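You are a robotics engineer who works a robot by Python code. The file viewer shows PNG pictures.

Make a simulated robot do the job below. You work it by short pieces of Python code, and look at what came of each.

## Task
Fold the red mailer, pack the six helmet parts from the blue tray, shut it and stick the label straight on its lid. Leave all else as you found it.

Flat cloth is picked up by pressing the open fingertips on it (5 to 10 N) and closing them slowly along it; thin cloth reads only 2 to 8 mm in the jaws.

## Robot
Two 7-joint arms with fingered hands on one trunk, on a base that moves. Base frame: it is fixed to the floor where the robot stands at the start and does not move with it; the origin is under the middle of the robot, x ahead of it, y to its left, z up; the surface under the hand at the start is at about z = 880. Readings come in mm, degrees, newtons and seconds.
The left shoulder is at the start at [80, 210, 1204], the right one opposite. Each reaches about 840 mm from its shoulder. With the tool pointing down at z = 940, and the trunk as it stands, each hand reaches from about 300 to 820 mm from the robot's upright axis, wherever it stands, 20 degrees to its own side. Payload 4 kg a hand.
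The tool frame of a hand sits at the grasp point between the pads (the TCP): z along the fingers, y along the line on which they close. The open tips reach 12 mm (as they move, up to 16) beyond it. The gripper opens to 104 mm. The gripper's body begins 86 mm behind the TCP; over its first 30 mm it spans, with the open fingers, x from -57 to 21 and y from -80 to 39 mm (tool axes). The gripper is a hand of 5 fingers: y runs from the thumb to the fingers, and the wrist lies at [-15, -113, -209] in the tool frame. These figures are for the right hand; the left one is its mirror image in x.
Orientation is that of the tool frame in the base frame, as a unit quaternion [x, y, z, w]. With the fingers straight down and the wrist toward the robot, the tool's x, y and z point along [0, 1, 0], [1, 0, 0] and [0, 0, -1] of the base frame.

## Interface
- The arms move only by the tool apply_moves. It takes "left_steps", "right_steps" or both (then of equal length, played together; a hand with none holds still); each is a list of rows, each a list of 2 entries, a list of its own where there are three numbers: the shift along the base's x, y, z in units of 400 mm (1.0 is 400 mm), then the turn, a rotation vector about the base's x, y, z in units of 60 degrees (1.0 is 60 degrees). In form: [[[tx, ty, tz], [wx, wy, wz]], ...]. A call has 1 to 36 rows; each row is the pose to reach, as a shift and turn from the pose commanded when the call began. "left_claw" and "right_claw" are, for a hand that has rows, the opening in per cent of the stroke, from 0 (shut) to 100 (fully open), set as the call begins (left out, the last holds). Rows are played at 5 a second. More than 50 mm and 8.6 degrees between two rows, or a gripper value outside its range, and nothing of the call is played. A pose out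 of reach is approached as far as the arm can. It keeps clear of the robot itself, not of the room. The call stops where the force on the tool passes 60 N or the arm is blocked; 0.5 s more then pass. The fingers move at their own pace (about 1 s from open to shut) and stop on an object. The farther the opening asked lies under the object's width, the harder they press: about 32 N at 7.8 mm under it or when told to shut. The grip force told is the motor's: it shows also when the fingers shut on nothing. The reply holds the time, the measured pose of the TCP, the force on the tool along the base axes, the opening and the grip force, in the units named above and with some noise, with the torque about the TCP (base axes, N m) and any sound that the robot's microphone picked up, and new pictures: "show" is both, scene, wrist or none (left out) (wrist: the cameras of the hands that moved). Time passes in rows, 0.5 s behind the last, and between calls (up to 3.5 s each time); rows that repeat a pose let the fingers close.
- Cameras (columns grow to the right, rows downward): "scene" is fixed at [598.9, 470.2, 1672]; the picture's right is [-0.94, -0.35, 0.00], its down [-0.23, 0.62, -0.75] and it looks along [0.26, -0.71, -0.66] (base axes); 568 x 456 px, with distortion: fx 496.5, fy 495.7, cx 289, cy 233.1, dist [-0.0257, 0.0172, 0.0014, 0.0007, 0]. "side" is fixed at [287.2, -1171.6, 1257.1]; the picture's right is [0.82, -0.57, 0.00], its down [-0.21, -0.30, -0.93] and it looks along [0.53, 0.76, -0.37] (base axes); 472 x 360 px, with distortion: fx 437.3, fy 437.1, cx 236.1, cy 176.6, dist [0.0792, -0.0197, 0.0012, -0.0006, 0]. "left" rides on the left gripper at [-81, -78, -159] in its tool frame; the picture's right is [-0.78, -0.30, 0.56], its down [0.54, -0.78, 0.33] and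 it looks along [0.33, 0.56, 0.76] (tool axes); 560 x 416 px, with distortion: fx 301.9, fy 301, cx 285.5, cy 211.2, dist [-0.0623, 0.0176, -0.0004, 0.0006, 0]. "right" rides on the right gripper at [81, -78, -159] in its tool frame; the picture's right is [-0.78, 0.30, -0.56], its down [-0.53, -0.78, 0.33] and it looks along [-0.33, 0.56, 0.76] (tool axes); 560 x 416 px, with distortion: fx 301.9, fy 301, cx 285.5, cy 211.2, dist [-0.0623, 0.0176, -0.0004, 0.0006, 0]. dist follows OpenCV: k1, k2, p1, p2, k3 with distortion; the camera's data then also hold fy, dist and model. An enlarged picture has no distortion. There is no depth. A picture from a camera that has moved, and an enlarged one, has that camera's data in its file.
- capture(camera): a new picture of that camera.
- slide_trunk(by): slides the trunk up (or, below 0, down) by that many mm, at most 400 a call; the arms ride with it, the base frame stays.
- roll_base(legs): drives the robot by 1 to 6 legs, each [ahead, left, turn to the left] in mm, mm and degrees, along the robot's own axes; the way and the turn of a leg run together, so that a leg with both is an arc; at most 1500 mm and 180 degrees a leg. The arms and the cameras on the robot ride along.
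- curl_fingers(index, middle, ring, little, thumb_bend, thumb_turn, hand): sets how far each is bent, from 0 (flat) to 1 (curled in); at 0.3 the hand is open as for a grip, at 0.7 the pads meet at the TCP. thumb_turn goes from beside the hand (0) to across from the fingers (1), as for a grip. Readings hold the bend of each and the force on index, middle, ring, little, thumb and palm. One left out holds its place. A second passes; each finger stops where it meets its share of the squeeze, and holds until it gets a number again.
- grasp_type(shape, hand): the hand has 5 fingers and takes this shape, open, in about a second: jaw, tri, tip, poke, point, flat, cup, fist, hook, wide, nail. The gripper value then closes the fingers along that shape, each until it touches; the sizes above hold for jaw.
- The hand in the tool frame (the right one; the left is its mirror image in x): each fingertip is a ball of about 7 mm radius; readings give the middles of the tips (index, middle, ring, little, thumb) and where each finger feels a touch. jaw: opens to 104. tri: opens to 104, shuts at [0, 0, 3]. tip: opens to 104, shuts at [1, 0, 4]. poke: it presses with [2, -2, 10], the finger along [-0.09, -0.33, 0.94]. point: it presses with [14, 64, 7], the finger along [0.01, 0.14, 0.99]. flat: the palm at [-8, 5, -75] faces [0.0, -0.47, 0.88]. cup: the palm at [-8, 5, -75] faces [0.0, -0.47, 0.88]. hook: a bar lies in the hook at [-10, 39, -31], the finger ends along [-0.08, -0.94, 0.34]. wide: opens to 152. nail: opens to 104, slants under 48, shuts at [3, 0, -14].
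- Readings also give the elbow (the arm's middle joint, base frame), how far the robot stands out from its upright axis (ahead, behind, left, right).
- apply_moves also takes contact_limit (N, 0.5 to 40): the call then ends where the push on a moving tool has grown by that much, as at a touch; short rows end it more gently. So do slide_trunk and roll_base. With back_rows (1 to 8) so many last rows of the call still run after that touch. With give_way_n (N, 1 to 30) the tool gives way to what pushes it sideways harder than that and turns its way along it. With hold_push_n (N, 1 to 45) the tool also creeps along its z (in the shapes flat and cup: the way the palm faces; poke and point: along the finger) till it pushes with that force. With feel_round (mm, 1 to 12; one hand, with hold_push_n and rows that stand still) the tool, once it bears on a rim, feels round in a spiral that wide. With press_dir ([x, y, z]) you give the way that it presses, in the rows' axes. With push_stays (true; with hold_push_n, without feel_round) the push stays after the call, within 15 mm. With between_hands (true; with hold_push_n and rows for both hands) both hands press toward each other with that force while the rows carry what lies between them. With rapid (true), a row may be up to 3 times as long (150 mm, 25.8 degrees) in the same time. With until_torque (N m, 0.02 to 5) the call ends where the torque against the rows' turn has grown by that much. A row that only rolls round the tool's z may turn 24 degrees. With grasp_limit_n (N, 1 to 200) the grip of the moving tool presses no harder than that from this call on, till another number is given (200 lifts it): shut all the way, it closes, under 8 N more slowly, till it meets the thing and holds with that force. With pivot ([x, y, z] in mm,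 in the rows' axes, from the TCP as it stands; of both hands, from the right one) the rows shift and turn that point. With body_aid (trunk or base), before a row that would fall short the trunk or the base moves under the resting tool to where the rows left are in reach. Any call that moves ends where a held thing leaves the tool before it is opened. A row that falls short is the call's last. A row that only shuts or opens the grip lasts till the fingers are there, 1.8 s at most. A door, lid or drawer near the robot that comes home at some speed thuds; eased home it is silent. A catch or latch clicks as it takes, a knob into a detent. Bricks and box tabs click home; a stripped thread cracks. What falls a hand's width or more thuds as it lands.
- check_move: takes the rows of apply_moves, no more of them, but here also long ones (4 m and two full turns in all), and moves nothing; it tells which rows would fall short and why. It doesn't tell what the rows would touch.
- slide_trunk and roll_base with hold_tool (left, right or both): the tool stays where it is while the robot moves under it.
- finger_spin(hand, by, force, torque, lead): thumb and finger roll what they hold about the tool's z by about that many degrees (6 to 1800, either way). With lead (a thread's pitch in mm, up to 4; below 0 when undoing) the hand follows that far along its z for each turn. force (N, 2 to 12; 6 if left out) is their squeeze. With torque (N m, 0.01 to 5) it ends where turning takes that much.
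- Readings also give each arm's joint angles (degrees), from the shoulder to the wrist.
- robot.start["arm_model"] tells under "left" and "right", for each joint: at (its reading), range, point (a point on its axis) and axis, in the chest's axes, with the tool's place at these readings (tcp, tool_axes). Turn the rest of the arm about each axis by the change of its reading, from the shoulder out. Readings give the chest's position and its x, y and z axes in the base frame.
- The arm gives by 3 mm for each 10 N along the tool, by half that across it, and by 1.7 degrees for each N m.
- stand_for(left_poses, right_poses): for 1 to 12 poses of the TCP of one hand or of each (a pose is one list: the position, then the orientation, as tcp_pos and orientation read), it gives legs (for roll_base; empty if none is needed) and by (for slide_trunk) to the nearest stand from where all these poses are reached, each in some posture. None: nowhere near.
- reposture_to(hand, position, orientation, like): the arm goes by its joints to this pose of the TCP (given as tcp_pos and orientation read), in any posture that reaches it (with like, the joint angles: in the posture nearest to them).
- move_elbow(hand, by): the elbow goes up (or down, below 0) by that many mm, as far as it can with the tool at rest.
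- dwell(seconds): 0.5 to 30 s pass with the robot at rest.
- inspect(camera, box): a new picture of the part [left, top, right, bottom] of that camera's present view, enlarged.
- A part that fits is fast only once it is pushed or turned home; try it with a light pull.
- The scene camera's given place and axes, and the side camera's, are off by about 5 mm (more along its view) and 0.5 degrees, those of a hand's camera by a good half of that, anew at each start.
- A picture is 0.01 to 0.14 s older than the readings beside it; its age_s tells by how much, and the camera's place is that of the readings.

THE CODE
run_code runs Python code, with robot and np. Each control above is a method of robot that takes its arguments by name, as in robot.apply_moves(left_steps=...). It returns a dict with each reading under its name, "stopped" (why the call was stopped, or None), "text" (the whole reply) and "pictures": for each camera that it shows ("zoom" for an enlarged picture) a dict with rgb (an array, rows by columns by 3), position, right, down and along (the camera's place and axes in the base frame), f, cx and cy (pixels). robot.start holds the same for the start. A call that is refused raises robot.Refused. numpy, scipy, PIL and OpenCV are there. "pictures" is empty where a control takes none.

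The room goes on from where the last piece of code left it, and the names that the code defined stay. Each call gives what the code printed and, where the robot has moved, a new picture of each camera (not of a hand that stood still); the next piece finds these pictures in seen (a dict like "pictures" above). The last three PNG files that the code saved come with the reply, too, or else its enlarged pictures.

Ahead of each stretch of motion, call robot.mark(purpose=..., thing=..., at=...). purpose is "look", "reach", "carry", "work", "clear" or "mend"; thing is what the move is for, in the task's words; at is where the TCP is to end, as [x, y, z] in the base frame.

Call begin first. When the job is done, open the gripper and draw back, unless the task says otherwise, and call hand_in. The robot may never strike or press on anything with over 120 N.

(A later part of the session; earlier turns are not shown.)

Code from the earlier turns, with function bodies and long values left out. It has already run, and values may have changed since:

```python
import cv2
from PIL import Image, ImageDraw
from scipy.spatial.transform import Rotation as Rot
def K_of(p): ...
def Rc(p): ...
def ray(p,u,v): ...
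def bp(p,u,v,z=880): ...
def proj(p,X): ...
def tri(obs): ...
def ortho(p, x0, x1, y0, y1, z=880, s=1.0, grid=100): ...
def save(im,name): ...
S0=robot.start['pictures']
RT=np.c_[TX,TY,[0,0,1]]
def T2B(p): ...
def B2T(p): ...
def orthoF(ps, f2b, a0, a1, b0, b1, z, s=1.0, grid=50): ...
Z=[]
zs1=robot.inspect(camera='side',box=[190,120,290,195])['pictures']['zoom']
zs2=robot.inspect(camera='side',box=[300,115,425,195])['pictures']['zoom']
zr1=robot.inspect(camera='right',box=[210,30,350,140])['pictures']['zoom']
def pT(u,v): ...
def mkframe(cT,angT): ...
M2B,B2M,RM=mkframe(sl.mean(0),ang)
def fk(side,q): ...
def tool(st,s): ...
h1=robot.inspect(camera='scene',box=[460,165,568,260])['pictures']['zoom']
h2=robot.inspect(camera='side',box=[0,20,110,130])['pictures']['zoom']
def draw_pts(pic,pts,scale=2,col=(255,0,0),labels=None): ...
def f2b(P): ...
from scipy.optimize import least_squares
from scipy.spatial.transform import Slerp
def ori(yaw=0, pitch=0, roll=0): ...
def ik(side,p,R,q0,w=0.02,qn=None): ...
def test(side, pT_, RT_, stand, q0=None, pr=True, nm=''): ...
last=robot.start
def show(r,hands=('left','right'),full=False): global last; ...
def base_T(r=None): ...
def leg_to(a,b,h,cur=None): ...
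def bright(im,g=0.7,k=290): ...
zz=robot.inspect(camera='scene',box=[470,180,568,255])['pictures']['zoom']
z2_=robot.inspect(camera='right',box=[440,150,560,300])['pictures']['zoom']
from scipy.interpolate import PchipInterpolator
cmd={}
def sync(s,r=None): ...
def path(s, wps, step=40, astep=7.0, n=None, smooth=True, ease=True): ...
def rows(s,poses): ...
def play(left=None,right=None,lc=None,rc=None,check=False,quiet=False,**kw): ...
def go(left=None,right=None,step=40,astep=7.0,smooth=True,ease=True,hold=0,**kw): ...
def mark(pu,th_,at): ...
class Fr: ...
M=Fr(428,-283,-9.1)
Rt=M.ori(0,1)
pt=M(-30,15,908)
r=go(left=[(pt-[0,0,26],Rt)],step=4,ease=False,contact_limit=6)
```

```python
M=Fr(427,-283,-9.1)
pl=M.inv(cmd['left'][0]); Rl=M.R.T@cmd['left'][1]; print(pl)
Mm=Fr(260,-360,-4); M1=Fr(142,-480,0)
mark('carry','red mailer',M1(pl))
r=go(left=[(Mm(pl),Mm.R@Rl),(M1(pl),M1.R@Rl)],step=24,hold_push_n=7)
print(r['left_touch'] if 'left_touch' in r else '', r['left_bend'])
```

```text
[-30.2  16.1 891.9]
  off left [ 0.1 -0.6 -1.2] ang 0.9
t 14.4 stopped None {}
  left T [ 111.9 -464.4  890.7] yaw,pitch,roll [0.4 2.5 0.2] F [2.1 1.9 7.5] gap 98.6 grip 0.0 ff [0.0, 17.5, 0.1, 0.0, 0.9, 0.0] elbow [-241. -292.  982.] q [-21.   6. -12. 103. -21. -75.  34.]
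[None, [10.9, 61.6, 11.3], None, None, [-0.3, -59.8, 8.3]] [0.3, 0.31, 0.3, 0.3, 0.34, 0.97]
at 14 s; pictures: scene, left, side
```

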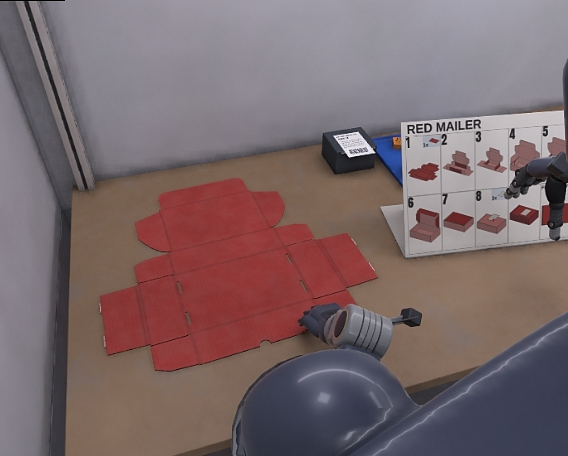

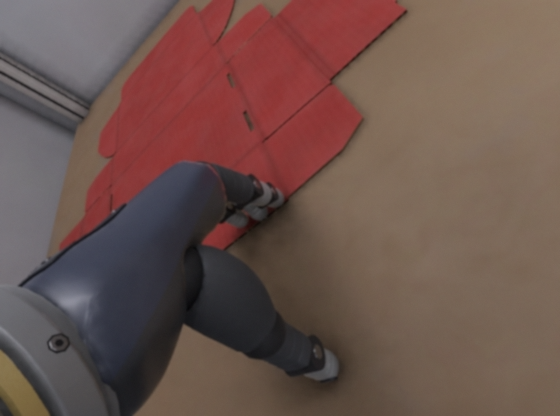

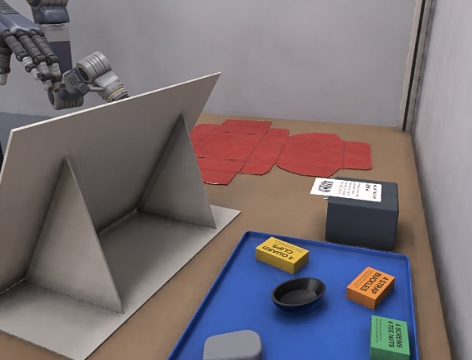

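```python
def panels(ang={},t=0):
    # returns dict name -> (N,3) polygon in blank frame (z from the mid plane); ang in degrees
    g=lambda k:np.radians(ang.get(k,0))
    def H(p,ax,a):
        R=Rot.from_rotvec(np.array(ax,float)*a).as_matrix(); p=np.array(p,float); T=np.eye(4);T[:3,:3]=R;T[:3,3]=p-R@p; return T
    def ap(T,pts): P=np.c_[np.array(pts,float),np.zeros(len(pts))]; return P@T[:3,:3].T+T[:3,3]
    I=np.eye(4);o={}
    o['base']=ap(I,[(-85,-132),(85,-132),(85,132),(-85,132)])
    Tf=H((-85,0,0),(0,1,0),g('f')); o['f']=ap(Tf,[(-85,-129),(-85,129),(-161,129),(-161,-129)])
    Tb=H((85,0,0),(0,-1,0),g('b')); o['b']=ap(Tb,[(85,-129),(161,-129),(161,129),(85,129)])
    Tl=Tb@H((161,0,0),(0,-1,0),g('lid')); o['lid']=ap(Tl,[(161,-121),(328,-121),(328,121),(161,121)])
    Tt=Tl@H((328,0,0),(0,-1,0),g('tuck')); o['tuck']=ap(Tt,[(328,-116),(380,-116),(393,-110),(398,-96),(398,96),(393,110),(380,116),(328,116)])
    for s,n in ((1,'L'),(-1,'R')):
        m=lambda pts:[(a,s*b) for a,b in pts]
        o['ef'+n]=ap(Tf@H((0,s*129,0),(s,0,0),g('ef'+n)),m([(-88,129),(-88,205),(-92,209),(-143,209),(-155,183),(-159,129)]))
        o['eb'+n]=ap(Tb@H((0,s*129,0),(s,0,0),g('eb'+n)),m([(88,129),(88,205),(92,209),(143,209),(155,183),(159,129)]))
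        o['w'+n]=ap(Tl@H((0,s*121,0),(s,0,0),g('w'+n)),m([(163,121),(165,133),(171,144),(181,155),(197,167),(215,178),(234,187.5),(298,187.5),(321,121)]))
        To=H((0,s*132,0),(s,0,0),g('o'+n)); o['o'+n]=ap(To,m([(-86,132),(86,132),(86,208),(-86,208)]))
        Ts=To@H((0,s*208,0),(s,0,0),g('i'+n)/2); o['s'+n]=ap(Ts,m([(-82,208),(82,208),(82,214.5),(-82,214.5)]))
        Ti=Ts@H((0,s*214.5,0),(s,0,0),g('i'+n)/2); o['i'+n]=ap(Ti,m([(-82,214.5),(82,214.5),(79,288),(61,288),(59,291),(31,291),(29,288),(-29,288),(-31,291),(-59,291),(-61,288),(-79,288)]))
        for k,(a0,a1) in enumerate(((27.5,62.5),(-62.5,-27.5))): o['slot%d'%k+n]=ap(I,m([(a0,123),(a1,123),(a1,128),(a0,128)]))
    return o
Z0=881.0
def overlay(pic,M,ang={},scale=2,box=None,g=0.8,dz=1.3,only=None):
    im=cv2.resize(bright(pic['rgb'],g,270),None,fx=scale,fy=scale,interpolation=cv2.INTER_CUBIC)
    for k,P in panels(ang).items():
        if only and k not in only: continue
        Q=np.vstack([np.linspace(P[i],P[(i+1)%len(P)],8) for i in range(len(P))])
        X=T2B(M(Q)+[0,0,Z0+dz]); c=(X-pic['position'])@Rc(pic).T
        ok=(c[:,2]>20)&(np.hypot(c[:,0],c[:,1])<1.5*c[:,2]); uv=(proj(pic,X)+.5)*scale-.5
        for i in range(len(uv)-1):
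            if ok[i] and ok[i+1]: cv2.line(im,tuple((uv[i]*16).astype(int).tolist()),tuple((uv[i+1]*16).astype(int).tolist()),(0,255,255),1,cv2.LINE_AA,4)
    if box: im=im[int(box[1]*scale):int(box[3]*scale),int(box[0]*scale):int(box[2]*scale)]
    return im
def fit2d(Mp,Tp):
    Mp=np.array(Mp,float)[:,:2];Tp=np.array(Tp,float)[:,:2]
    a=Mp-Mp.mean(0);b=Tp-Tp.mean(0); an=np.arctan2((a[:,0]*b[:,1]-a[:,1]*b[:,0]).sum(),(a*b).sum())
    R=np.array([[np.cos(an),-np.sin(an)],[np.sin(an),np.cos(an)]]); o=Tp.mean(0)-R@Mp.mean(0)
    print('fit',o,np.degrees(an),'res',np.linalg.norm(Mp@R.T+o-Tp,axis=1)); return Fr(o[0],o[1],np.degrees(an))
s_=seen['scene']
M=fit2d([(-79,288),(79,288),(79,-288),(-79,-288)],[B2T(bp(s_,u,v,883)) for u,v in [(108,355),(99.5,295),(346.5,233),(378,277)]])
save(overlay(s_,M,box=[60,150,440,400],scale=3),'o1.png');save(overlay(seen['left'],M),'o2.png')
```

```text
fit [ 326.5 -337.3] 3.228779311981813 res [2.5 2.5 1.3 0.3]
at 14 s; pictures: o1.png, o2.png
```

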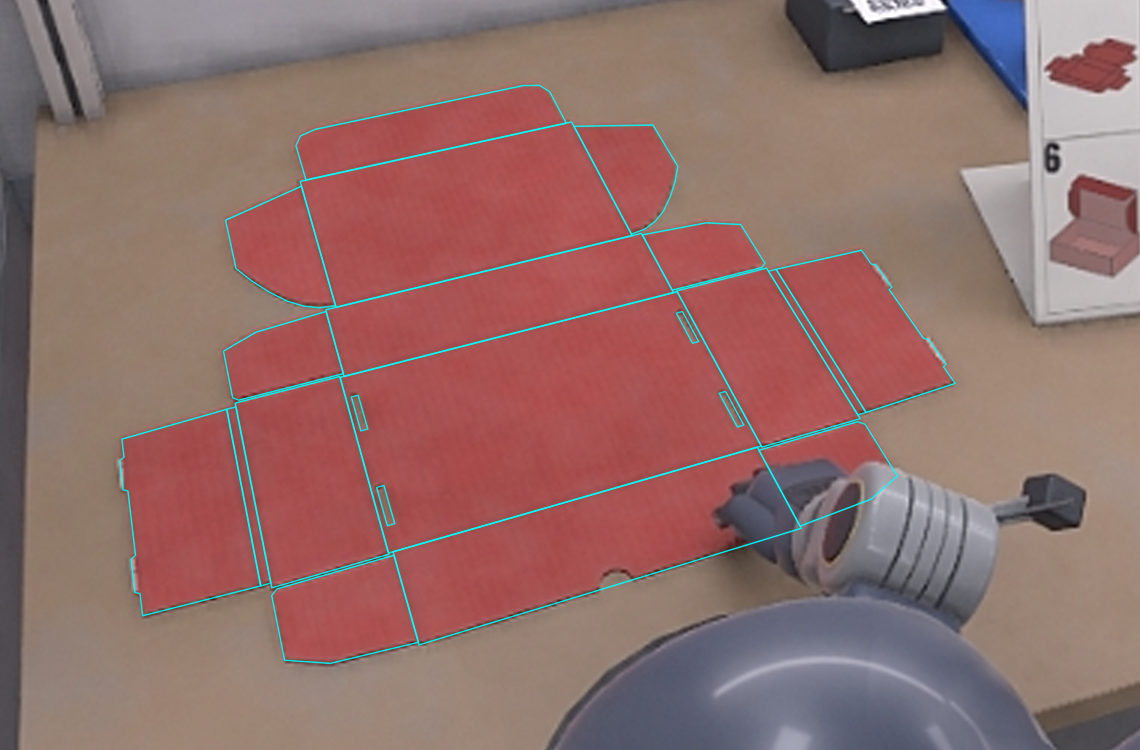

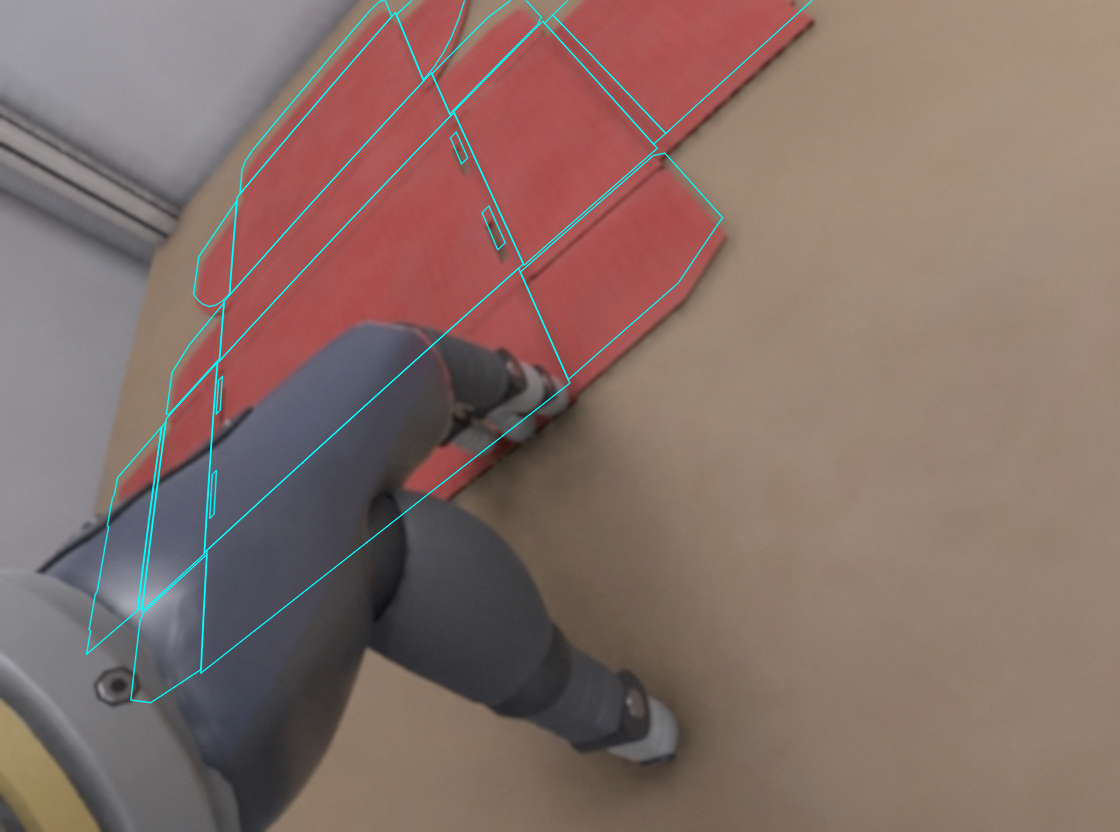

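```python
M=Fr(319.5,-337,3.2)
mark('mend','red mailer',M(0,25,900))
Rh=M.ori(-22,-12)
r=go(left=[(cmd['left'][0]+[10,8,28],None),(M(-20,20,935),Rh)])
r=robot.grasp_type(shape='flat',hand='left'); show(r,['left']); print(r['left_fingertips'],r['left_bend'])
def tipsT(s,r=None):
    p,R=tool(r or last,s); return B2T(np.array((r or last)[s+'_fingertips'])@R.T+p)
print(M.inv(tipsT('left')))
```

```text
off left [-4.  -3.5 -1.8] ang 0.7
t 16.7 stopped None {}
  left T [ 294.4 -321.6  933.2] yaw,pitch,roll [-19.1 -12.5  -0.4] F [-0.1 -0.5 -0.1] gap 100.1 grip 0.1 ff [0.0, 0.0, 0.0, 0.1, 0.1, 0.1] elbow [ -48. -290. 1062.] q [  2.  47.  -1.  59.   9. -82. -19.]
t 17.6 stopped None {}
  left T [ 295.2 -321.2  931.9] yaw,pitch,roll [-19.2 -12.5  -0.3] F [ 0.4  0.5 -0.6] gap 0.1 grip 0.1 ff [0.0, 0.0, 0.1, 0.0, 0.1, 0.1] elbow [ -49. -287. 1065.] q [  2.  46.  -1.  59.   9. -82. -19.]
[[-11.7, 92.7, -20.2], [10.8, 101.5, -14.7], [32.1, 95.1, -21.3], [54.1, 73.3, -32.7], [-46.0, 53.4, -45.4]] [0.02, 0.03, 0.03, 0.04, 0.32, 0.14]
[[ 59.9 -29.8 931.6]
 [ 75.3 -11.9 924.2]
 [ 79.    9.7 931.9]
 [ 70.   37.3 947.7]
 [ 16.5 -48.9 964.9]]
at 18 s; pictures: scene, left, side
```

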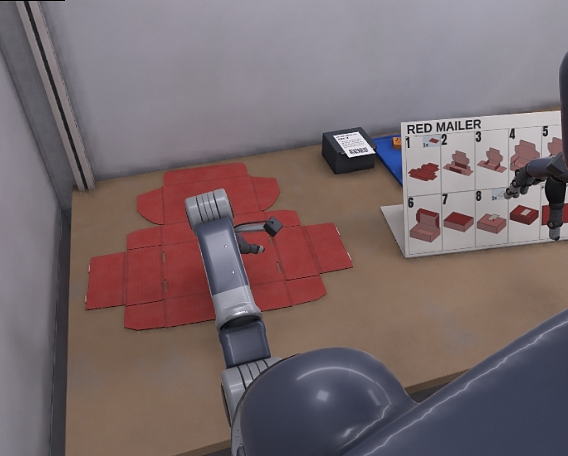

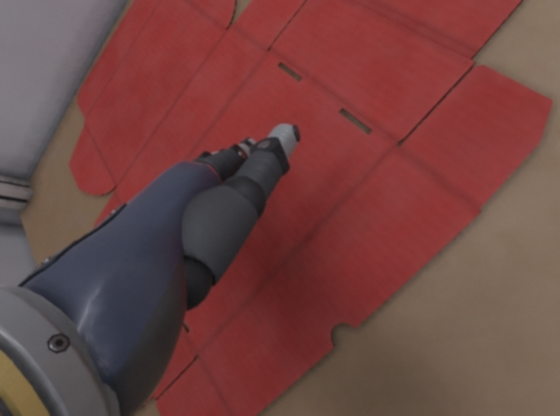

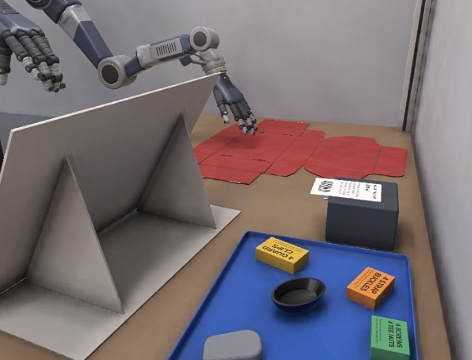

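```python
s_=seen['scene']
Ms=fit2d([(-79,288),(79,288),(79,-288),(-79,-288)],[B2T(bp(s_,u,v,883)) for u,v in [(84.5,310),(90.5,256.5),(335.5,223),(353.5,266)]])
M=Fr(Ms.o[0]-7,Ms.o[1],Ms.ang)
save(overlay(s_,Ms,box=[60,140,440,400],scale=3),'o1.png');save(overlay(seen['left'],M),'o2.png')
print(last['text'])
```

```text
fit [ 413.3 -310. ] -5.082837435621937 res [3.4 4.  4.8 3. ]
time: 17.6
left_tcp_pos: [940.6, -141.9, 931.9]
left_orientation: [0.981, 0.159, -0.02, -0.107]
left_ft_force: [0.6, 0.0, -0.6]
left_wrist_torque: [0.02, 0.01, 0.02]
left_finger_gap: 0.1
left_grasp_force: 0.1
left_shape: flat
left_bend: [0.02, 0.03, 0.03, 0.04, 0.32, 0.14]
left_finger forces: [0.0, 0.0, 0.1, 0.0, 0.1, 0.1]
left_fingertips: [[-11.7, 92.7, -20.2], [10.8, 101.5, -14.7], [32.1, 95.1, -21.3], [54.1, 73.3, -32.7], [-46.0, 53.4, -45.4]]
left_joint angles: [1.8, 46.4, -1.0, 59.2, 9.3, -82.4, -19.3]
left_elbow: [757.6, 151.5, 1064.8]
right_tcp_pos: [435.8, -312.5, 1124.6]
right_orientation: [0.947, 0.321, 0.001, -0.001]
right_ft_force: [0.4, -0.2, -0.4]
right_wrist_torque: [-0.02, 0.03, 0.03]
right_finger_gap: 103.7
right_grasp_force: 0.0
right_shape: jaw
right_bend: [0.3, 0.3, 0.3, 0.3, 0.3, 0.97]
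right_finger forces: [0.0, 0.0, 0.0, 0.1, 0.0, 0.0]
right_fingertips: [[6.0, 58.4, 2.9], [-11.0, 59.1, 3.7], [-28.3, 59.1, -0.1], [-42.9, 56.7, -18.5], [0.9, -59.3, 1.7]]
right_joint angles: [46.0, 45.9, -23.6, 114.2, 34.4, -115.4, 3.0]
right_elbow: [258.2, -145.9, 1061.7]
trunk travel left (down, up): [-659.0, 181.0]
robot x, y, heading: [413.4, 247.1, -52.6]
stands out: [740.0, 270.0, 276.0, 429.0]
chest position: [414.0, 240.8, 1284.4]
chest axes: [[0.6091, -0.7931, -0.0028], [0.7931, 0.6091, 0.0006], [0.0013, -0.0026, 1.0]]
at 18 s; pictures: o1.png, o2.png
```

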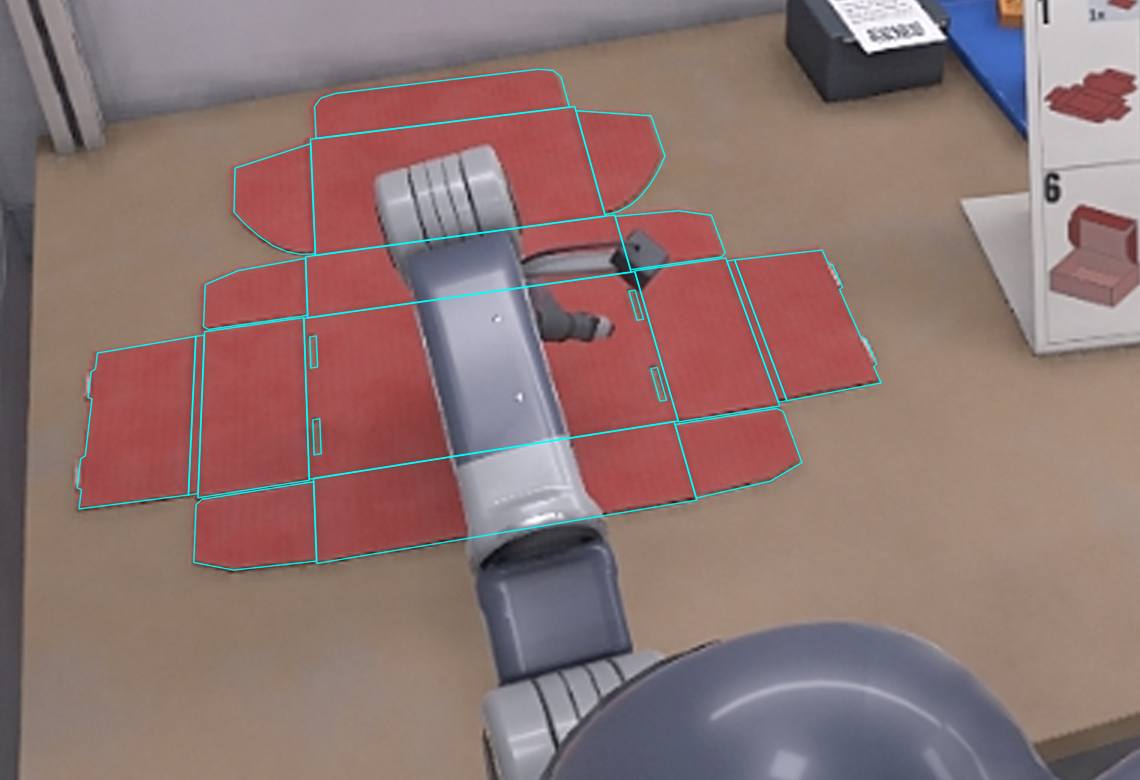

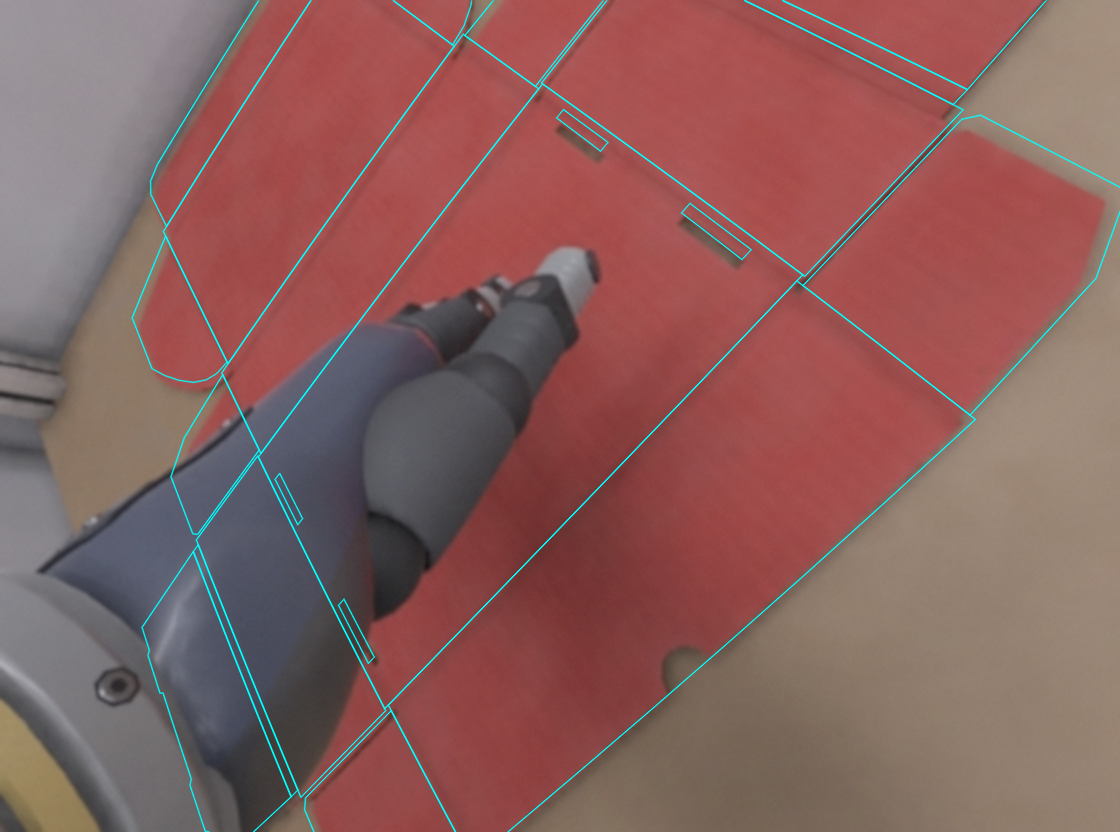

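```python
import os,glob
fs=sorted(glob.glob('*.png'));print(fs)
for f in fs:
    if 'left' in f or 'right' in f: print(f,Image.open(f).info)
```

```text
['o1.png', 'o2.png', 'o3.png']
at 18 s; pictures: none, as the robot has not moved
```

```python
from scipy.ndimage import map_coordinates
HIST=[]
def grab(cam,box=None):
    r=robot.inspect(camera=cam,box=box) if box else robot.capture(camera=cam)
    p=dict(r['pictures']['zoom' if box else cam]); p['cam']=cam; return p
def tag(p,cam): p=dict(p); p['cam']=cam; return p
CAL={c:np.zeros(6) for c in ('scene','side','left','right')}
def cal(p,C=None):
    c=(C or CAL)[p['cam']]; q=dict(p); R=Rc(p)
    U,_,V=np.linalg.svd(R); R=U@V
    q['position']=np.array(p['position'],float)+R.T@c[:3]
    R2=Rot.from_rotvec(np.radians(c[3:])).as_matrix().T@R
    q['right'],q['down'],q['along']=R2; return q
def outline():
    h=[(-161,12),(-161,129),(-159,129),(-155,183),(-143,209),(-92,209),None,(-82,216),(-79,288),(-62,288),None,(-27,288),(27,288),None,(62,288),(79,288),(82,216),None,(92,209),(143,209),(155,183),(158,145),None,
       (171,144),(181,155),(197,167),(215,178),(234,187.5),(298,187.5),(321,123),None,(330,116),(378,116),None,(398,92),(398,0)]
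    P=[];N=[]
    for s in (1,-1):
        for a,b in zip(h[:-1],h[1:]):
            if a is None or b is None: continue
            a=np.array(a,float);b=np.array(b,float);l=np.linalg.norm(b-a)
            if l<12: continue
            d=(b-a)/l;n=np.array([-d[1],d[0]])
            for t in np.arange(5,l-4,8): P.append((a+d*t)*[1,s]);N.append(n*[1,s])
    return np.c_[np.array(P),np.zeros(len(P))],np.c_[np.array(N),np.zeros(len(P))]
OP,ON=outline()
def redness(im):
    im=im.astype(float); return (im[...,0]-im[...,1])/(im[...,0]+im[...,1]+60)
def find_edges(p,Mx,sc_=1,rng=12):
    q=cal(p); rd=cv2.GaussianBlur(redness(p['rgb']),(0,0),0.7); h,w=rd.shape; out=[]
    ts=np.arange(-rng,rng+.01,0.25)
    for i,(P,N) in enumerate(zip(OP,ON)):
        X=T2B(Mx(P*sc_+ts[:,None]*N)+[0,0,882.6]); c=(X-q['position'])@Rc(q).T
        if (c[:,2]<30).any() or (np.hypot(c[:,0],c[:,1])>1.3*c[:,2]).any(): continue
        uv=proj(q,X)
        if uv.min()<2 or uv[:,0].max()>w-3 or uv[:,1].max()>h-3: continue
        v=map_coordinates(rd,[uv[:,1],uv[:,0]],order=1)
        hi,lo=np.median(v[:10]),np.median(v[-10:])
        if hi<0.2 or hi-lo<0.12 or lo<0.025: continue
        k=np.where(v<(hi+lo)/2)[0][0]
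        if k<6 or (v[k+12:]>(hi+lo)/2).any(): continue
        out.append((i,*uv[k]))
    return np.array(out).reshape(-1,3)
def bpv(p,uv,z):
    K,d=K_of(p); n=cv2.undistortPoints(np.array(uv,float).reshape(-1,1,2),K,d).reshape(-1,2)
    r=np.c_[n,np.ones(len(n))]@Rc(p); o=np.array(p['position'],float); return o+r*((z-o[2])/r[:,2])[:,None]
obs=[(tag(p,'scene'),0) for p in Z]+[(tag(zs1,'side'),0),(tag(zs2,'side'),0),(tag(zr1,'right'),0),(tag(S0['right'],'right'),0)]
obs+=[(grab('scene',[75,150,230,345]),1),(grab('scene',[230,150,370,320]),1),(grab('side',[190,110,420,195]),1),(grab('left'),1)]
poses=[Fr(432,-283,-9.1),Fr(409,-309,-5.1)]; SC=1.0
# fingertip sightings: (picture, point in base, pixel)
p_,R_=tool(robot.start,'right'); tp=np.array(robot.start['right_fingertips'])@R_.T+p_
p_,R_=tool(robot.start,'left'); tl=np.array(robot.start['left_fingertips'])@R_.T+p_
FT=[(tag(h1,'scene'),tp[4],(404.5,402)),(tag(h1,'scene'),tp[0],(91,342))]
zt=grab('right',[215,320,300,400]); zt2=grab('right',[270,165,350,235])
tt=T2B(tipsT('right'))
save(np.hstack([draw_pts(zt,tt,1)[:416],draw_pts(zt2,tt,1)[:416]]),'o1.png')
zt3=grab('left',[230,100,330,180]); save(draw_pts(zt3,T2B(tipsT('left')),1),'o2.png')
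save(draw_pts(h2,np.vstack([tl]),2),'o3.png')
```

```text
at 18 s; pictures: o1.png, o2.png, o3.png
```

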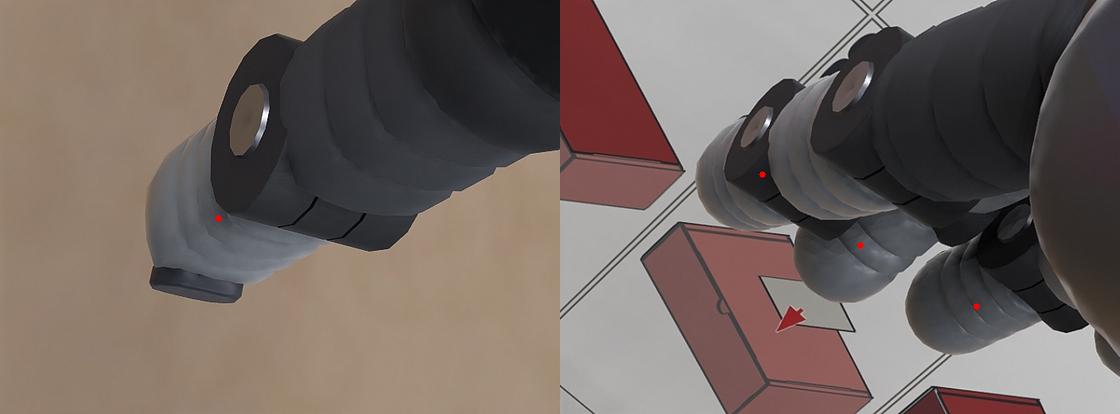

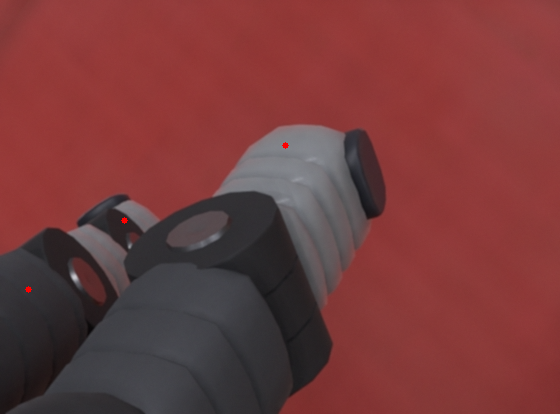

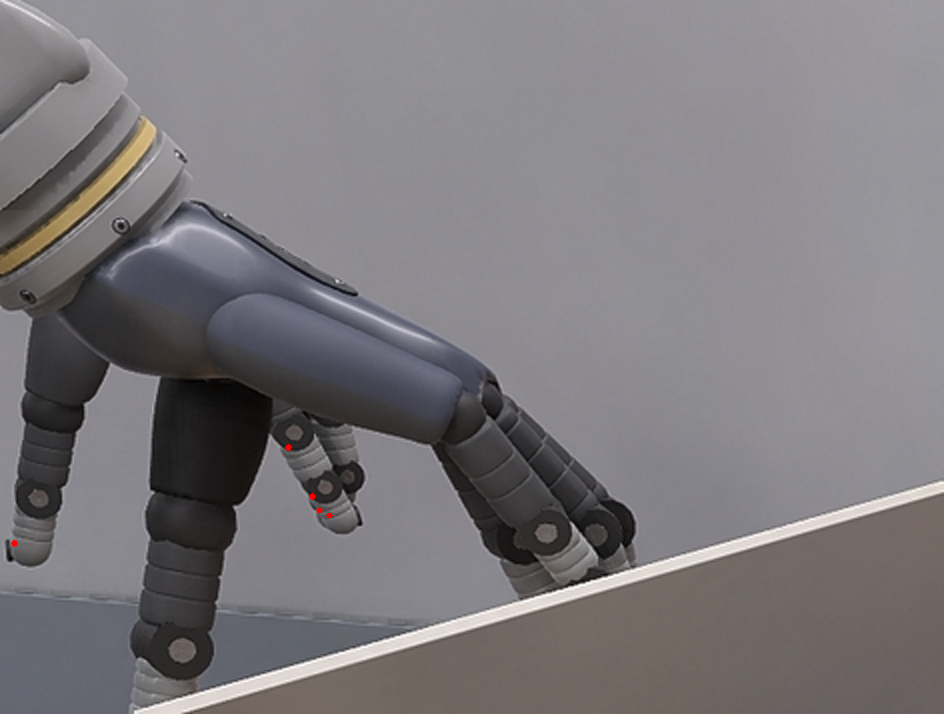

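```python
FT+=[(zt,tt[4],(207,213)),(zt2,tt[1],(284,252)),(zt2,tt[2],(392,308)),(zt3,T2B(tipsT('left'))[4],(298,183)),(tag(h2,'side'),tl[4],(16,273.5)),(tag(h2,'side'),tl[0],(170,257))]
CN=['scene','side','left','right']
def bundle(obs,poses,FT,iters=3):
    global SC
    for it in range(iters):
        E=[find_edges(p,poses[k],SC,rng=14 if it==0 else 7) for p,k in obs]
        def un(x): return {c:x[6*i:6*i+6] for i,c in enumerate(CN)},x[24],[Fr(*x[25+3*i:28+3*i]) for i in range(len(poses))]
        def f(x,parts=False):
            C,s,ps=un(x); r=[]
            for (p,k),e in zip(obs,E):
                if len(e)==0: r.append(np.zeros(0)); continue
                i=e[:,0].astype(int); q=cal(p,C); XB=bpv(q,e[:,1:],882.6); X=ps[k].inv(B2T(XB))
                r.append(((X-OP[i]*s)*ON[i])[:,:2].sum(1)/{'scene':2,'side':3,'left':1.5,'right':1.5}[p['cam']])
            for p,X,uv in FT:
                q=cal(p,C); r.append((proj(q,X)[0]-uv)/q['f']*np.linalg.norm(X-q['position'])/1.0)
            for c in CN:
                sg=np.array([4,4,6,.4,.4,.4])*(1 if c in CN[:2] else 0.55); r.append(C[c]/sg)
            return r if parts else np.concatenate(r)
        x0=np.r_[np.concatenate([CAL[c] for c in CN]),SC,np.concatenate([[m.o[0],m.o[1],m.ang] for m in poses])]
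        s=least_squares(f,x0,loss='soft_l1',f_scale=1.0,x_scale='jac')
        C,SC,ps=un(s.x); CAL.update(C); poses[:]=ps
    print('scale %.4f'%SC,[(m.o[:2],round(m.ang,2)) for m in poses])
    for c in CN: print(c,np.round(CAL[c],2).tolist())
    print([(len(r),round(float(np.sqrt(np.mean(r**2))),1)) for r in f(s.x,True) if len(r)])
bundle(obs,poses,FT)
```

```text
scale 0.9923 [(array([ 428.2, -284.3]), np.float64(-8.77)), (array([ 406.3, -310.3]), np.float64(-4.46))]
scene [1.35, 4.13, 6.16, -0.01, -0.01, -0.25]
side [0.08, -2.74, -4.82, -0.13, -0.19, 0.08]
left [-1.11, -3.58, -4.36, 0.04, 0.05, -0.01]
right [0.84, -1.79, -2.49, -0.26, 0.38, -0.07]
[(33, 0.2), (31, 0.1), (34, 0.2), (19, 0.2), (22, 0.1), (44, 0.2), (34, 0.2), (30, 0.2), (79, 0.2), (87, 0.4), (41, 0.4), (97, 0.4), (129, 0.2), (101, 0.2), (162, 0.3), (94, 0.2), (2, 0.5), (2, 0.4), (2, 0.3), (2, 0.4), (2, 0.4), (2, 0.5), (2, 0.4), (2, 2.1), (6, 0.7), (6, 0.5), (6, 0.9), (6, 1.0)]
at 18 s; pictures: none, as the robot has not moved
```

```python
M=poses[1]
_panels=panels
def panels(ang={}): return {k:v*SC for k,v in _panels(ang).items()}
def ov(cam,M,ang={},**k): return overlay(cal(tag(seen[cam],cam)) if isinstance(cam,str) else cal(cam),M,ang,**k)
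def at_tip(s,i,p,R): return (np.array(p,float)-R@np.array(last[s+'_fingertips'][i]),R)
r=robot.curl_fingers(hand='left',index=0.07,ring=0.08); print(r['left_fingertips'],r['left_bend']); last=r
print(M.inv(tipsT('left')))
Rh=M.ori(-18,-12)
tg=at_tip('left',1,M(52,0,900),Rh)
go(left=[tg],check=True)
```

```text
[[-10.6, 88.9, -15.7], [11.3, 105.9, -18.6], [31.2, 88.7, -15.1], [55.6, 75.4, -34.8], [-40.4, 55.9, -45.5]] [0.06, 0.0, 0.08, 0.0, 0.32, 0.01]
[[-25.4 -52.7 928. ]
 [ -3.2 -35.9 927.1]
 [-15.1 -12.1 927.3]
 [-17.3  13.8 949.3]
 [-57.8 -74.8 964.4]]
every row is in reach
left fingertips at the last pose, as now bent (base frame): [[1023.0, -256.0, 900.0], [1049.0, -267.0, 900.0], [1064.0, -245.0, 899.0], [1085.0, -230.0, 922.0], [989.0, -239.0, 937.0]]
at 19 s; pictures: scene, left, side
```

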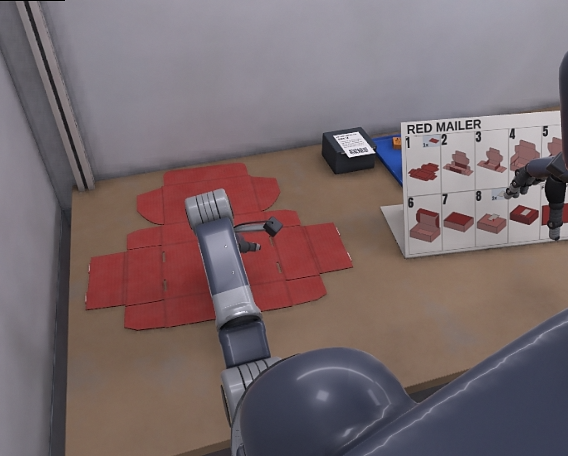

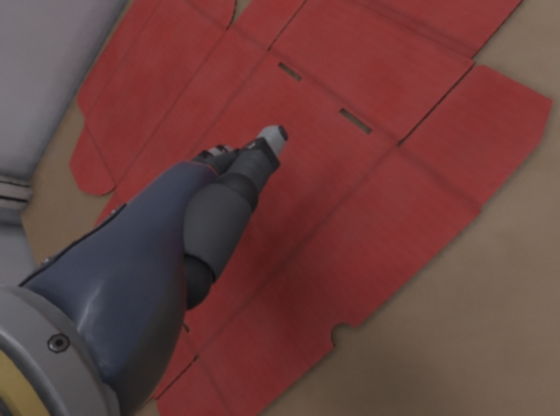

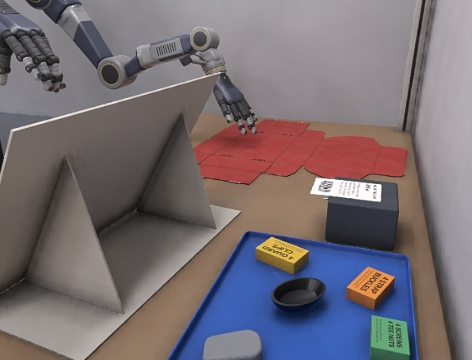

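```python
mark('reach','red mailer',tg[0]-[0,0,10])
r=go(left=[(tg[0]+[-20,-10,12],Rh),tg],step=30)
r=go(left=[(tg[0]-[0,0,16],Rh)],step=3,ease=False,contact_limit=3)
print(r.get('left_touch'),tipsT('left'))
pl=M.inv(cmd['left'][0]); Rl=M.R.T@cmd['left'][1]
Mm=Fr(300,-375,-2)
mark('carry','red mailer',Mm(pl))
r=go(left=[(Mm(pl),Mm.R@Rl)],step=16,hold_push_n=5,press_dir=[0,0,-1])
print(r.get('left_touch'),tipsT('left'))
```

```text
off left [ 6.   2.7 -0.5] ang 0.7
t 19.8 stopped None {}
  left T [ 360.5 -281.   903.3] yaw,pitch,roll [-22.6 -12.3  -0.6] F [ 0.9  0.8 -0.2] gap 38.5 grip 0.0 ff [0.0, 0.1, 0.1, 0.0, 0.0, 0.0] elbow [   5. -269. 1126.] q [  6.  62.   0.  25.  13. -66. -31.]
t 21.9 stopped stopped in row 6 (left hand): the force on the tool changed by as much as was asked; the commanded pose now lies on the row's line, as far along as the tool got {}
  left T [ 352.8 -283.5  892.4] yaw,pitch,roll [-22.5 -12.   -0.3] F [0.2 0.7 3.6] gap 38.5 grip 1.2 ff [0.0, 0.2, 2.3, 0.1, 0.0, 0.1] elbow [  -7. -274. 1116.] q [  5.  60.   0.  28.  13. -66. -31.]
[None, None, [31.0, 88.7, -8.7], None, None] [[ 432.2 -326.5  890.4]
 [ 455.9 -314.   890. ]
 [ 446.2 -288.8  886.8]
 [ 448.9 -263.2  910.5]
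 [ 396.6 -345.3  925.5]]
  off left [ 2.1  0.3 -1.7] ang 0.5
t 24.4 stopped None {}
  left T [ 247.4 -350.3  889.6] yaw,pitch,roll [-20.1 -11.5  -0.1] F [ 2.1 -0.5  4.4] gap 38.4 grip 2.8 ff [0.7, 1.0, 3.4, 0.0, 0.1, 0.1] elbow [-104. -297. 1023.] q [ -1.  34.  -2.  70.   8. -80. -17.]
[[-11.1, 91.2, -11.6], [11.0, 107.4, -14.8], [32.7, 92.3, -11.2], None, None] [[ 329.  -392.7  887.7]
 [ 353.8 -377.7  889.2]
 [ 345.  -351.6  887. ]
 [ 342.4 -325.9  908.6]
 [ 293.4 -410.1  923.1]]
at 24 s; pictures: scene, left, side
```

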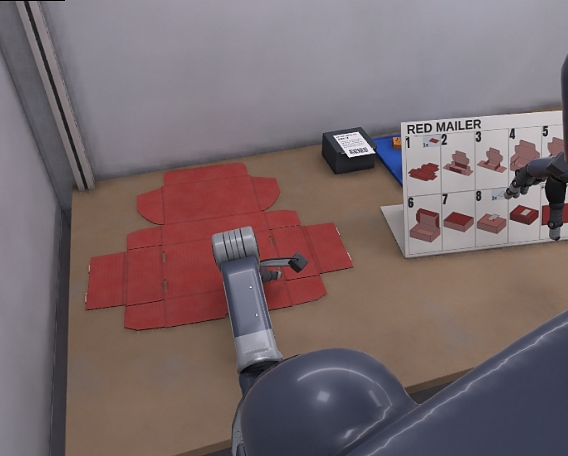

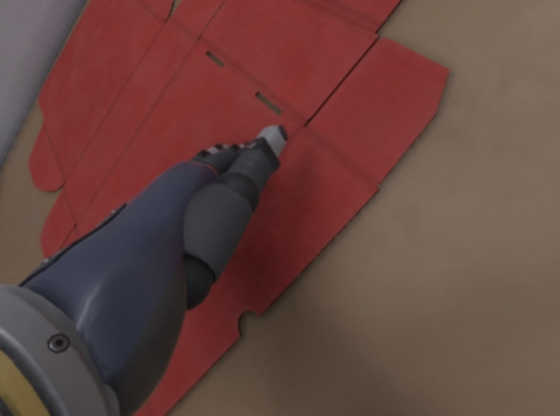

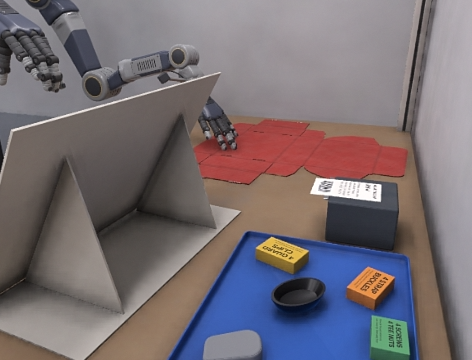

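```python
def fitblank(pics,M0,ang=None,pr=True):
    m=M0
    for it in range(3):
        E=[find_edges(p,m,SC,rng=16 if it==0 else 7) for p in pics]
        XT=[B2T(bpv(cal(p),e[:,1:],882.6)) if len(e) else None for p,e in zip(pics,E)]
        def f(x):
            mm=Fr(*x); return np.concatenate([((mm.inv(X)-OP[e[:,0].astype(int)]*SC)*ON[e[:,0].astype(int)])[:,:2].sum(1) for X,e in zip(XT,E) if X is not None])
        s=least_squares(f,[m.o[0],m.o[1],m.ang],loss='cauchy',f_scale=1.0); m=Fr(*s.x)
    if pr: print('blank',m.o[:2],round(m.ang,2),[len(e) for e in E],'median res %.2f'%np.median(np.abs(s.fun)))
    return m
def S(*c): return [tag(seen[k],k) for k in c]
M=fitblank(S('scene','left'),M)
p0=cmd['left'][0]
mark('carry','red mailer',p0+[-55,-40,0])
r=go(left=[(p0+[-55,-40,-2.5],None)],step=10,hold_push_n=14,press_dir=[0,0,-1],show='both')
print(r.get('left_touch'),tipsT('left'),r['left_bend'])
```

```text
blank [ 407.1 -309.8] -4.48 [200, 80] median res 0.31
  off left [ 3.7  2.2 -0.2] ang 3.0
t 26.7 stopped None {}
  left T [ 195.6 -387.9  885.5] yaw,pitch,roll [-19.6  -9.    0.3] F [ 2.   3.8 14.8] gap 40.0 grip 7.2 ff [10.0, 1.2, 3.8, 0.0, 0.0, 0.0] elbow [-150. -300. 1002.] q [ -6.  24.  -4.  84.   6. -80. -10.]
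[[-7.5, 90.1, -11.8], [9.1, 108.0, -15.3], [25.2, 89.7, -11.4], None, None] [[ 277.4 -425.8  886.7]
 [ 302.2 -415.7  889. ]
 [ 289.9 -395.1  888.3]
 [ 289.5 -362.5  908.3]
 [ 240.7 -447.1  921.5]] [0.06, 0.0, 0.08, 0.0, 0.32, 0.01]
at 27 s; pictures: scene, left, side
```

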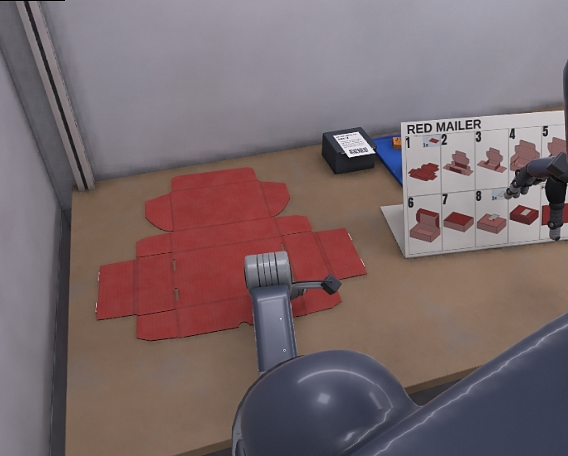

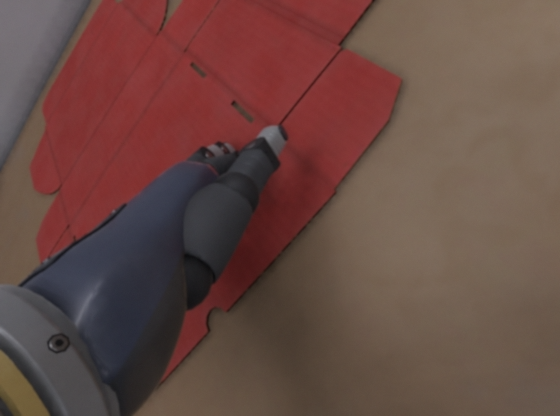

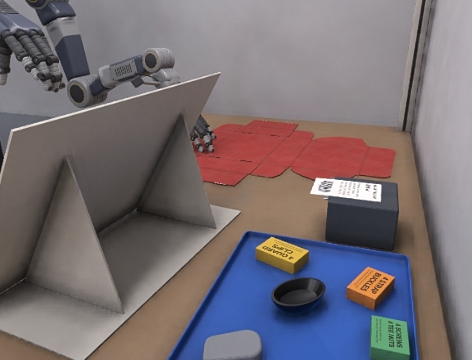

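```python
Mo=M
M=fitblank(S('scene','left'),Fr(372,-340,-3.5))
print(M.inv(tipsT('left')))
print(last['text'])
```

```text
blank [ 376.4 -330.1] -3.88 [195, 80] median res 0.30
[[ -92.4 -102.2  886.7]
 [ -68.3  -90.4  889. ]
 [ -81.9  -70.7  888.3]
 [ -84.5  -38.2  908.3]
 [-127.5 -125.9  921.5]]
time: 26.7
left_tcp_pos: [827.0, -103.7, 885.5]
left_orientation: [0.985, 0.156, -0.01, -0.078]
left_ft_force: [4.2, 0.7, 14.8]
left_wrist_torque: [-1.27, -0.46, 0.4]
left_finger_gap: 40.0
left_grasp_force: 7.2
left_shape: fingers
left_bend: [0.06, 0.0, 0.08, 0.0, 0.32, 0.01]
left_finger forces: [10.0, 1.2, 3.8, 0.0, 0.0, 0.0]
left_fingertips: [[-8.2, 88.4, -15.3], [9.7, 107.8, -20.6], [24.9, 89.7, -16.9], [55.6, 75.4, -34.8], [-40.4, 55.9, -45.5]]
left_touch: [[-7.5, 90.1, -11.8], [9.1, 108.0, -15.3], [25.2, 89.7, -11.4], -, -]
left_joint angles: [-5.7, 23.5, -3.6, 84.0, 6.1, -79.9, -9.7]
left_elbow: [685.4, 223.8, 1001.7]
right_tcp_pos: [435.5, -311.8, 1124.8]
right_orientation: [0.947, 0.321, 0.001, -0.001]
right_ft_force: [0.3, 0.2, 0.4]
right_wrist_torque: [0.01, -0.01, 0.02]
right_finger_gap: 103.7
right_grasp_force: 0.0
right_shape: jaw
right_bend: [0.3, 0.3, 0.3, 0.3, 0.3, 0.97]
right_finger forces: [0.1, 0.0, 0.0, 0.0, 0.0, 0.0]
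right_fingertips: [[6.0, 58.4, 2.9], [-11.0, 59.1, 3.7], [-28.3, 59.1, -0.1], [-42.9, 56.7, -18.5], [0.9, -59.3, 1.7]]
right_joint angles: [45.9, 45.9, -23.6, 113.9, 34.2, -115.2, 2.9]
right_elbow: [258.2, -145.9, 1061.7]
left joints allow a turn about the tool's z of: [100.0, -130.0]
trunk travel left (down, up): [-659.0, 181.0]
robot x, y, heading: [413.4, 247.1, -52.6]
stands out: [646.0, 270.0, 280.0, 428.0]
chest position: [413.7, 242.2, 1284.6]
chest axes: [[0.6092, -0.793, -0.0011], [0.793, 0.6092, 0.0004], [0.0003, -0.0012, 1.0]]
at 27 s; pictures: none, as the robot has not moved
```

```python
p0=cmd['left'][0]; cmd['left']=(p0,Rot.from_euler('z',2.5,degrees=True).as_matrix()@Rh)
mark('carry','red mailer',p0+[-110,-45,0])
r=go(left=[(p0+[-110,-45,0],None)],step=14,hold_push_n=16,press_dir=[0,0,-1],show='both')
P=r['pictures']; M=fitblank([tag(P['scene'],'scene'),tag(P['left'],'left')],Fr(M.o[0]-100,M.o[1]-42,M.ang))
print(M.inv(tipsT('left')))
```

```text
off left [ 3.1 -1.6 -1.2] ang 3.5
t 29.4 stopped None {}
  left T [  88.1 -435.   879.9] yaw,pitch,roll [-19.3  -8.5   0.3] F [ 5.6  3.1 15.9] gap 39.9 grip 8.2 ff [2.9, 5.2, 7.7, 0.0, 0.0, 0.0] elbow [-240. -291.  984.] q [-13.   6.  -9. 104.  -0. -82.   2.]
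blank [ 274.9 -373. ] -3.72 [190, 81] median res 0.50
[[ -92.5 -108.5  887.4]
 [ -72.5  -93.2  887.9]
 [ -82.2  -72.5  887.2]
 [ -90.8  -41.9  903.4]
 [-133.6 -129.7  916.4]]
at 29 s; pictures: scene, left, side
```

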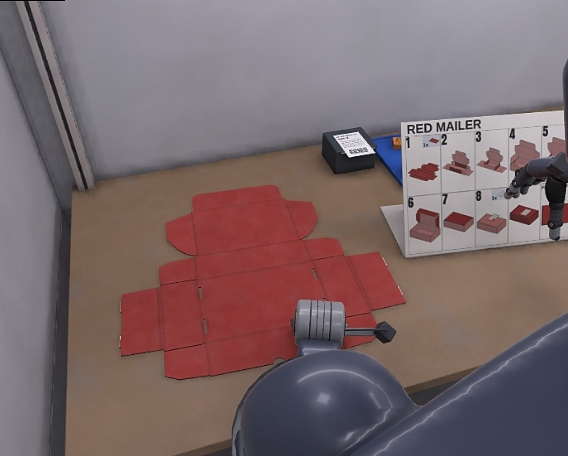

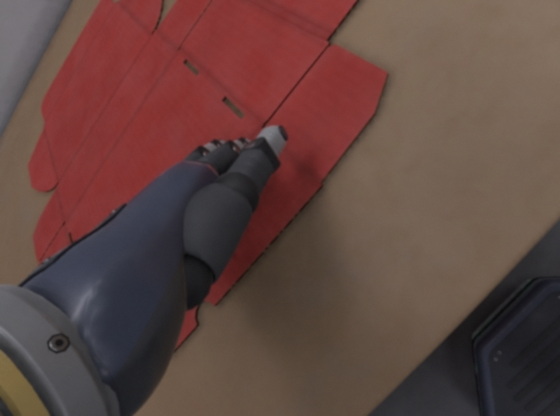

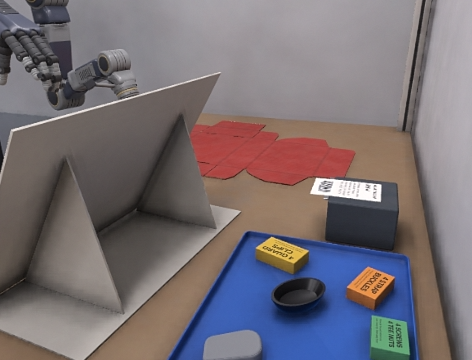

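```python
mark('carry','red mailer',cmd['left'][0]+[-140,-95,0])
b0=base_T()
r=robot.roll_base(legs=[[-85,0,0]]); show(r,['left']); b1=base_T(); print(b1)
def resync_after_drive(b0,b1):
    F0=Fr(*b0);F1=Fr(*b1)
    for s in cmd:
        p,R=cmd[s]; cmd[s]=(F1(F0.inv(p)),F1.R@F0.R.T@R)
resync_after_drive(b0,b1)
M=fitblank([tag(r['pictures']['scene'],'scene'),grab('left')],Fr(M.o[0]+b1[0]-b0[0],M.o[1]+b1[1]-b0[1],M.ang))
print(M.inv(tipsT('left')))
```

```text
t 31.1 stopped None {}
  left T [   0.6 -437.8  881.2] yaw,pitch,roll [-20.4  -8.3   0.3] F [-1.5  0.9 18.9] gap 37.9 grip 9.3 ff [4.3, 3.2, 11.3, 0.1, 0.1, 0.0] elbow [-326. -294.  982.] q [-13.   5.  -9. 105.   0. -81.   1.]
[-412.4 -504.6   -0.2]
blank [ 188.9 -381.4] -5.24 [189, 71] median res 0.32
[[ -94.7 -109.7  887.8]
 [ -73.3  -93.3  887.4]
 [ -87.1  -74.7  886.1]
 [ -91.   -40.8  905.1]
 [-133.3 -128.8  917.9]]
at 31 s; pictures: scene, right, left, side
```

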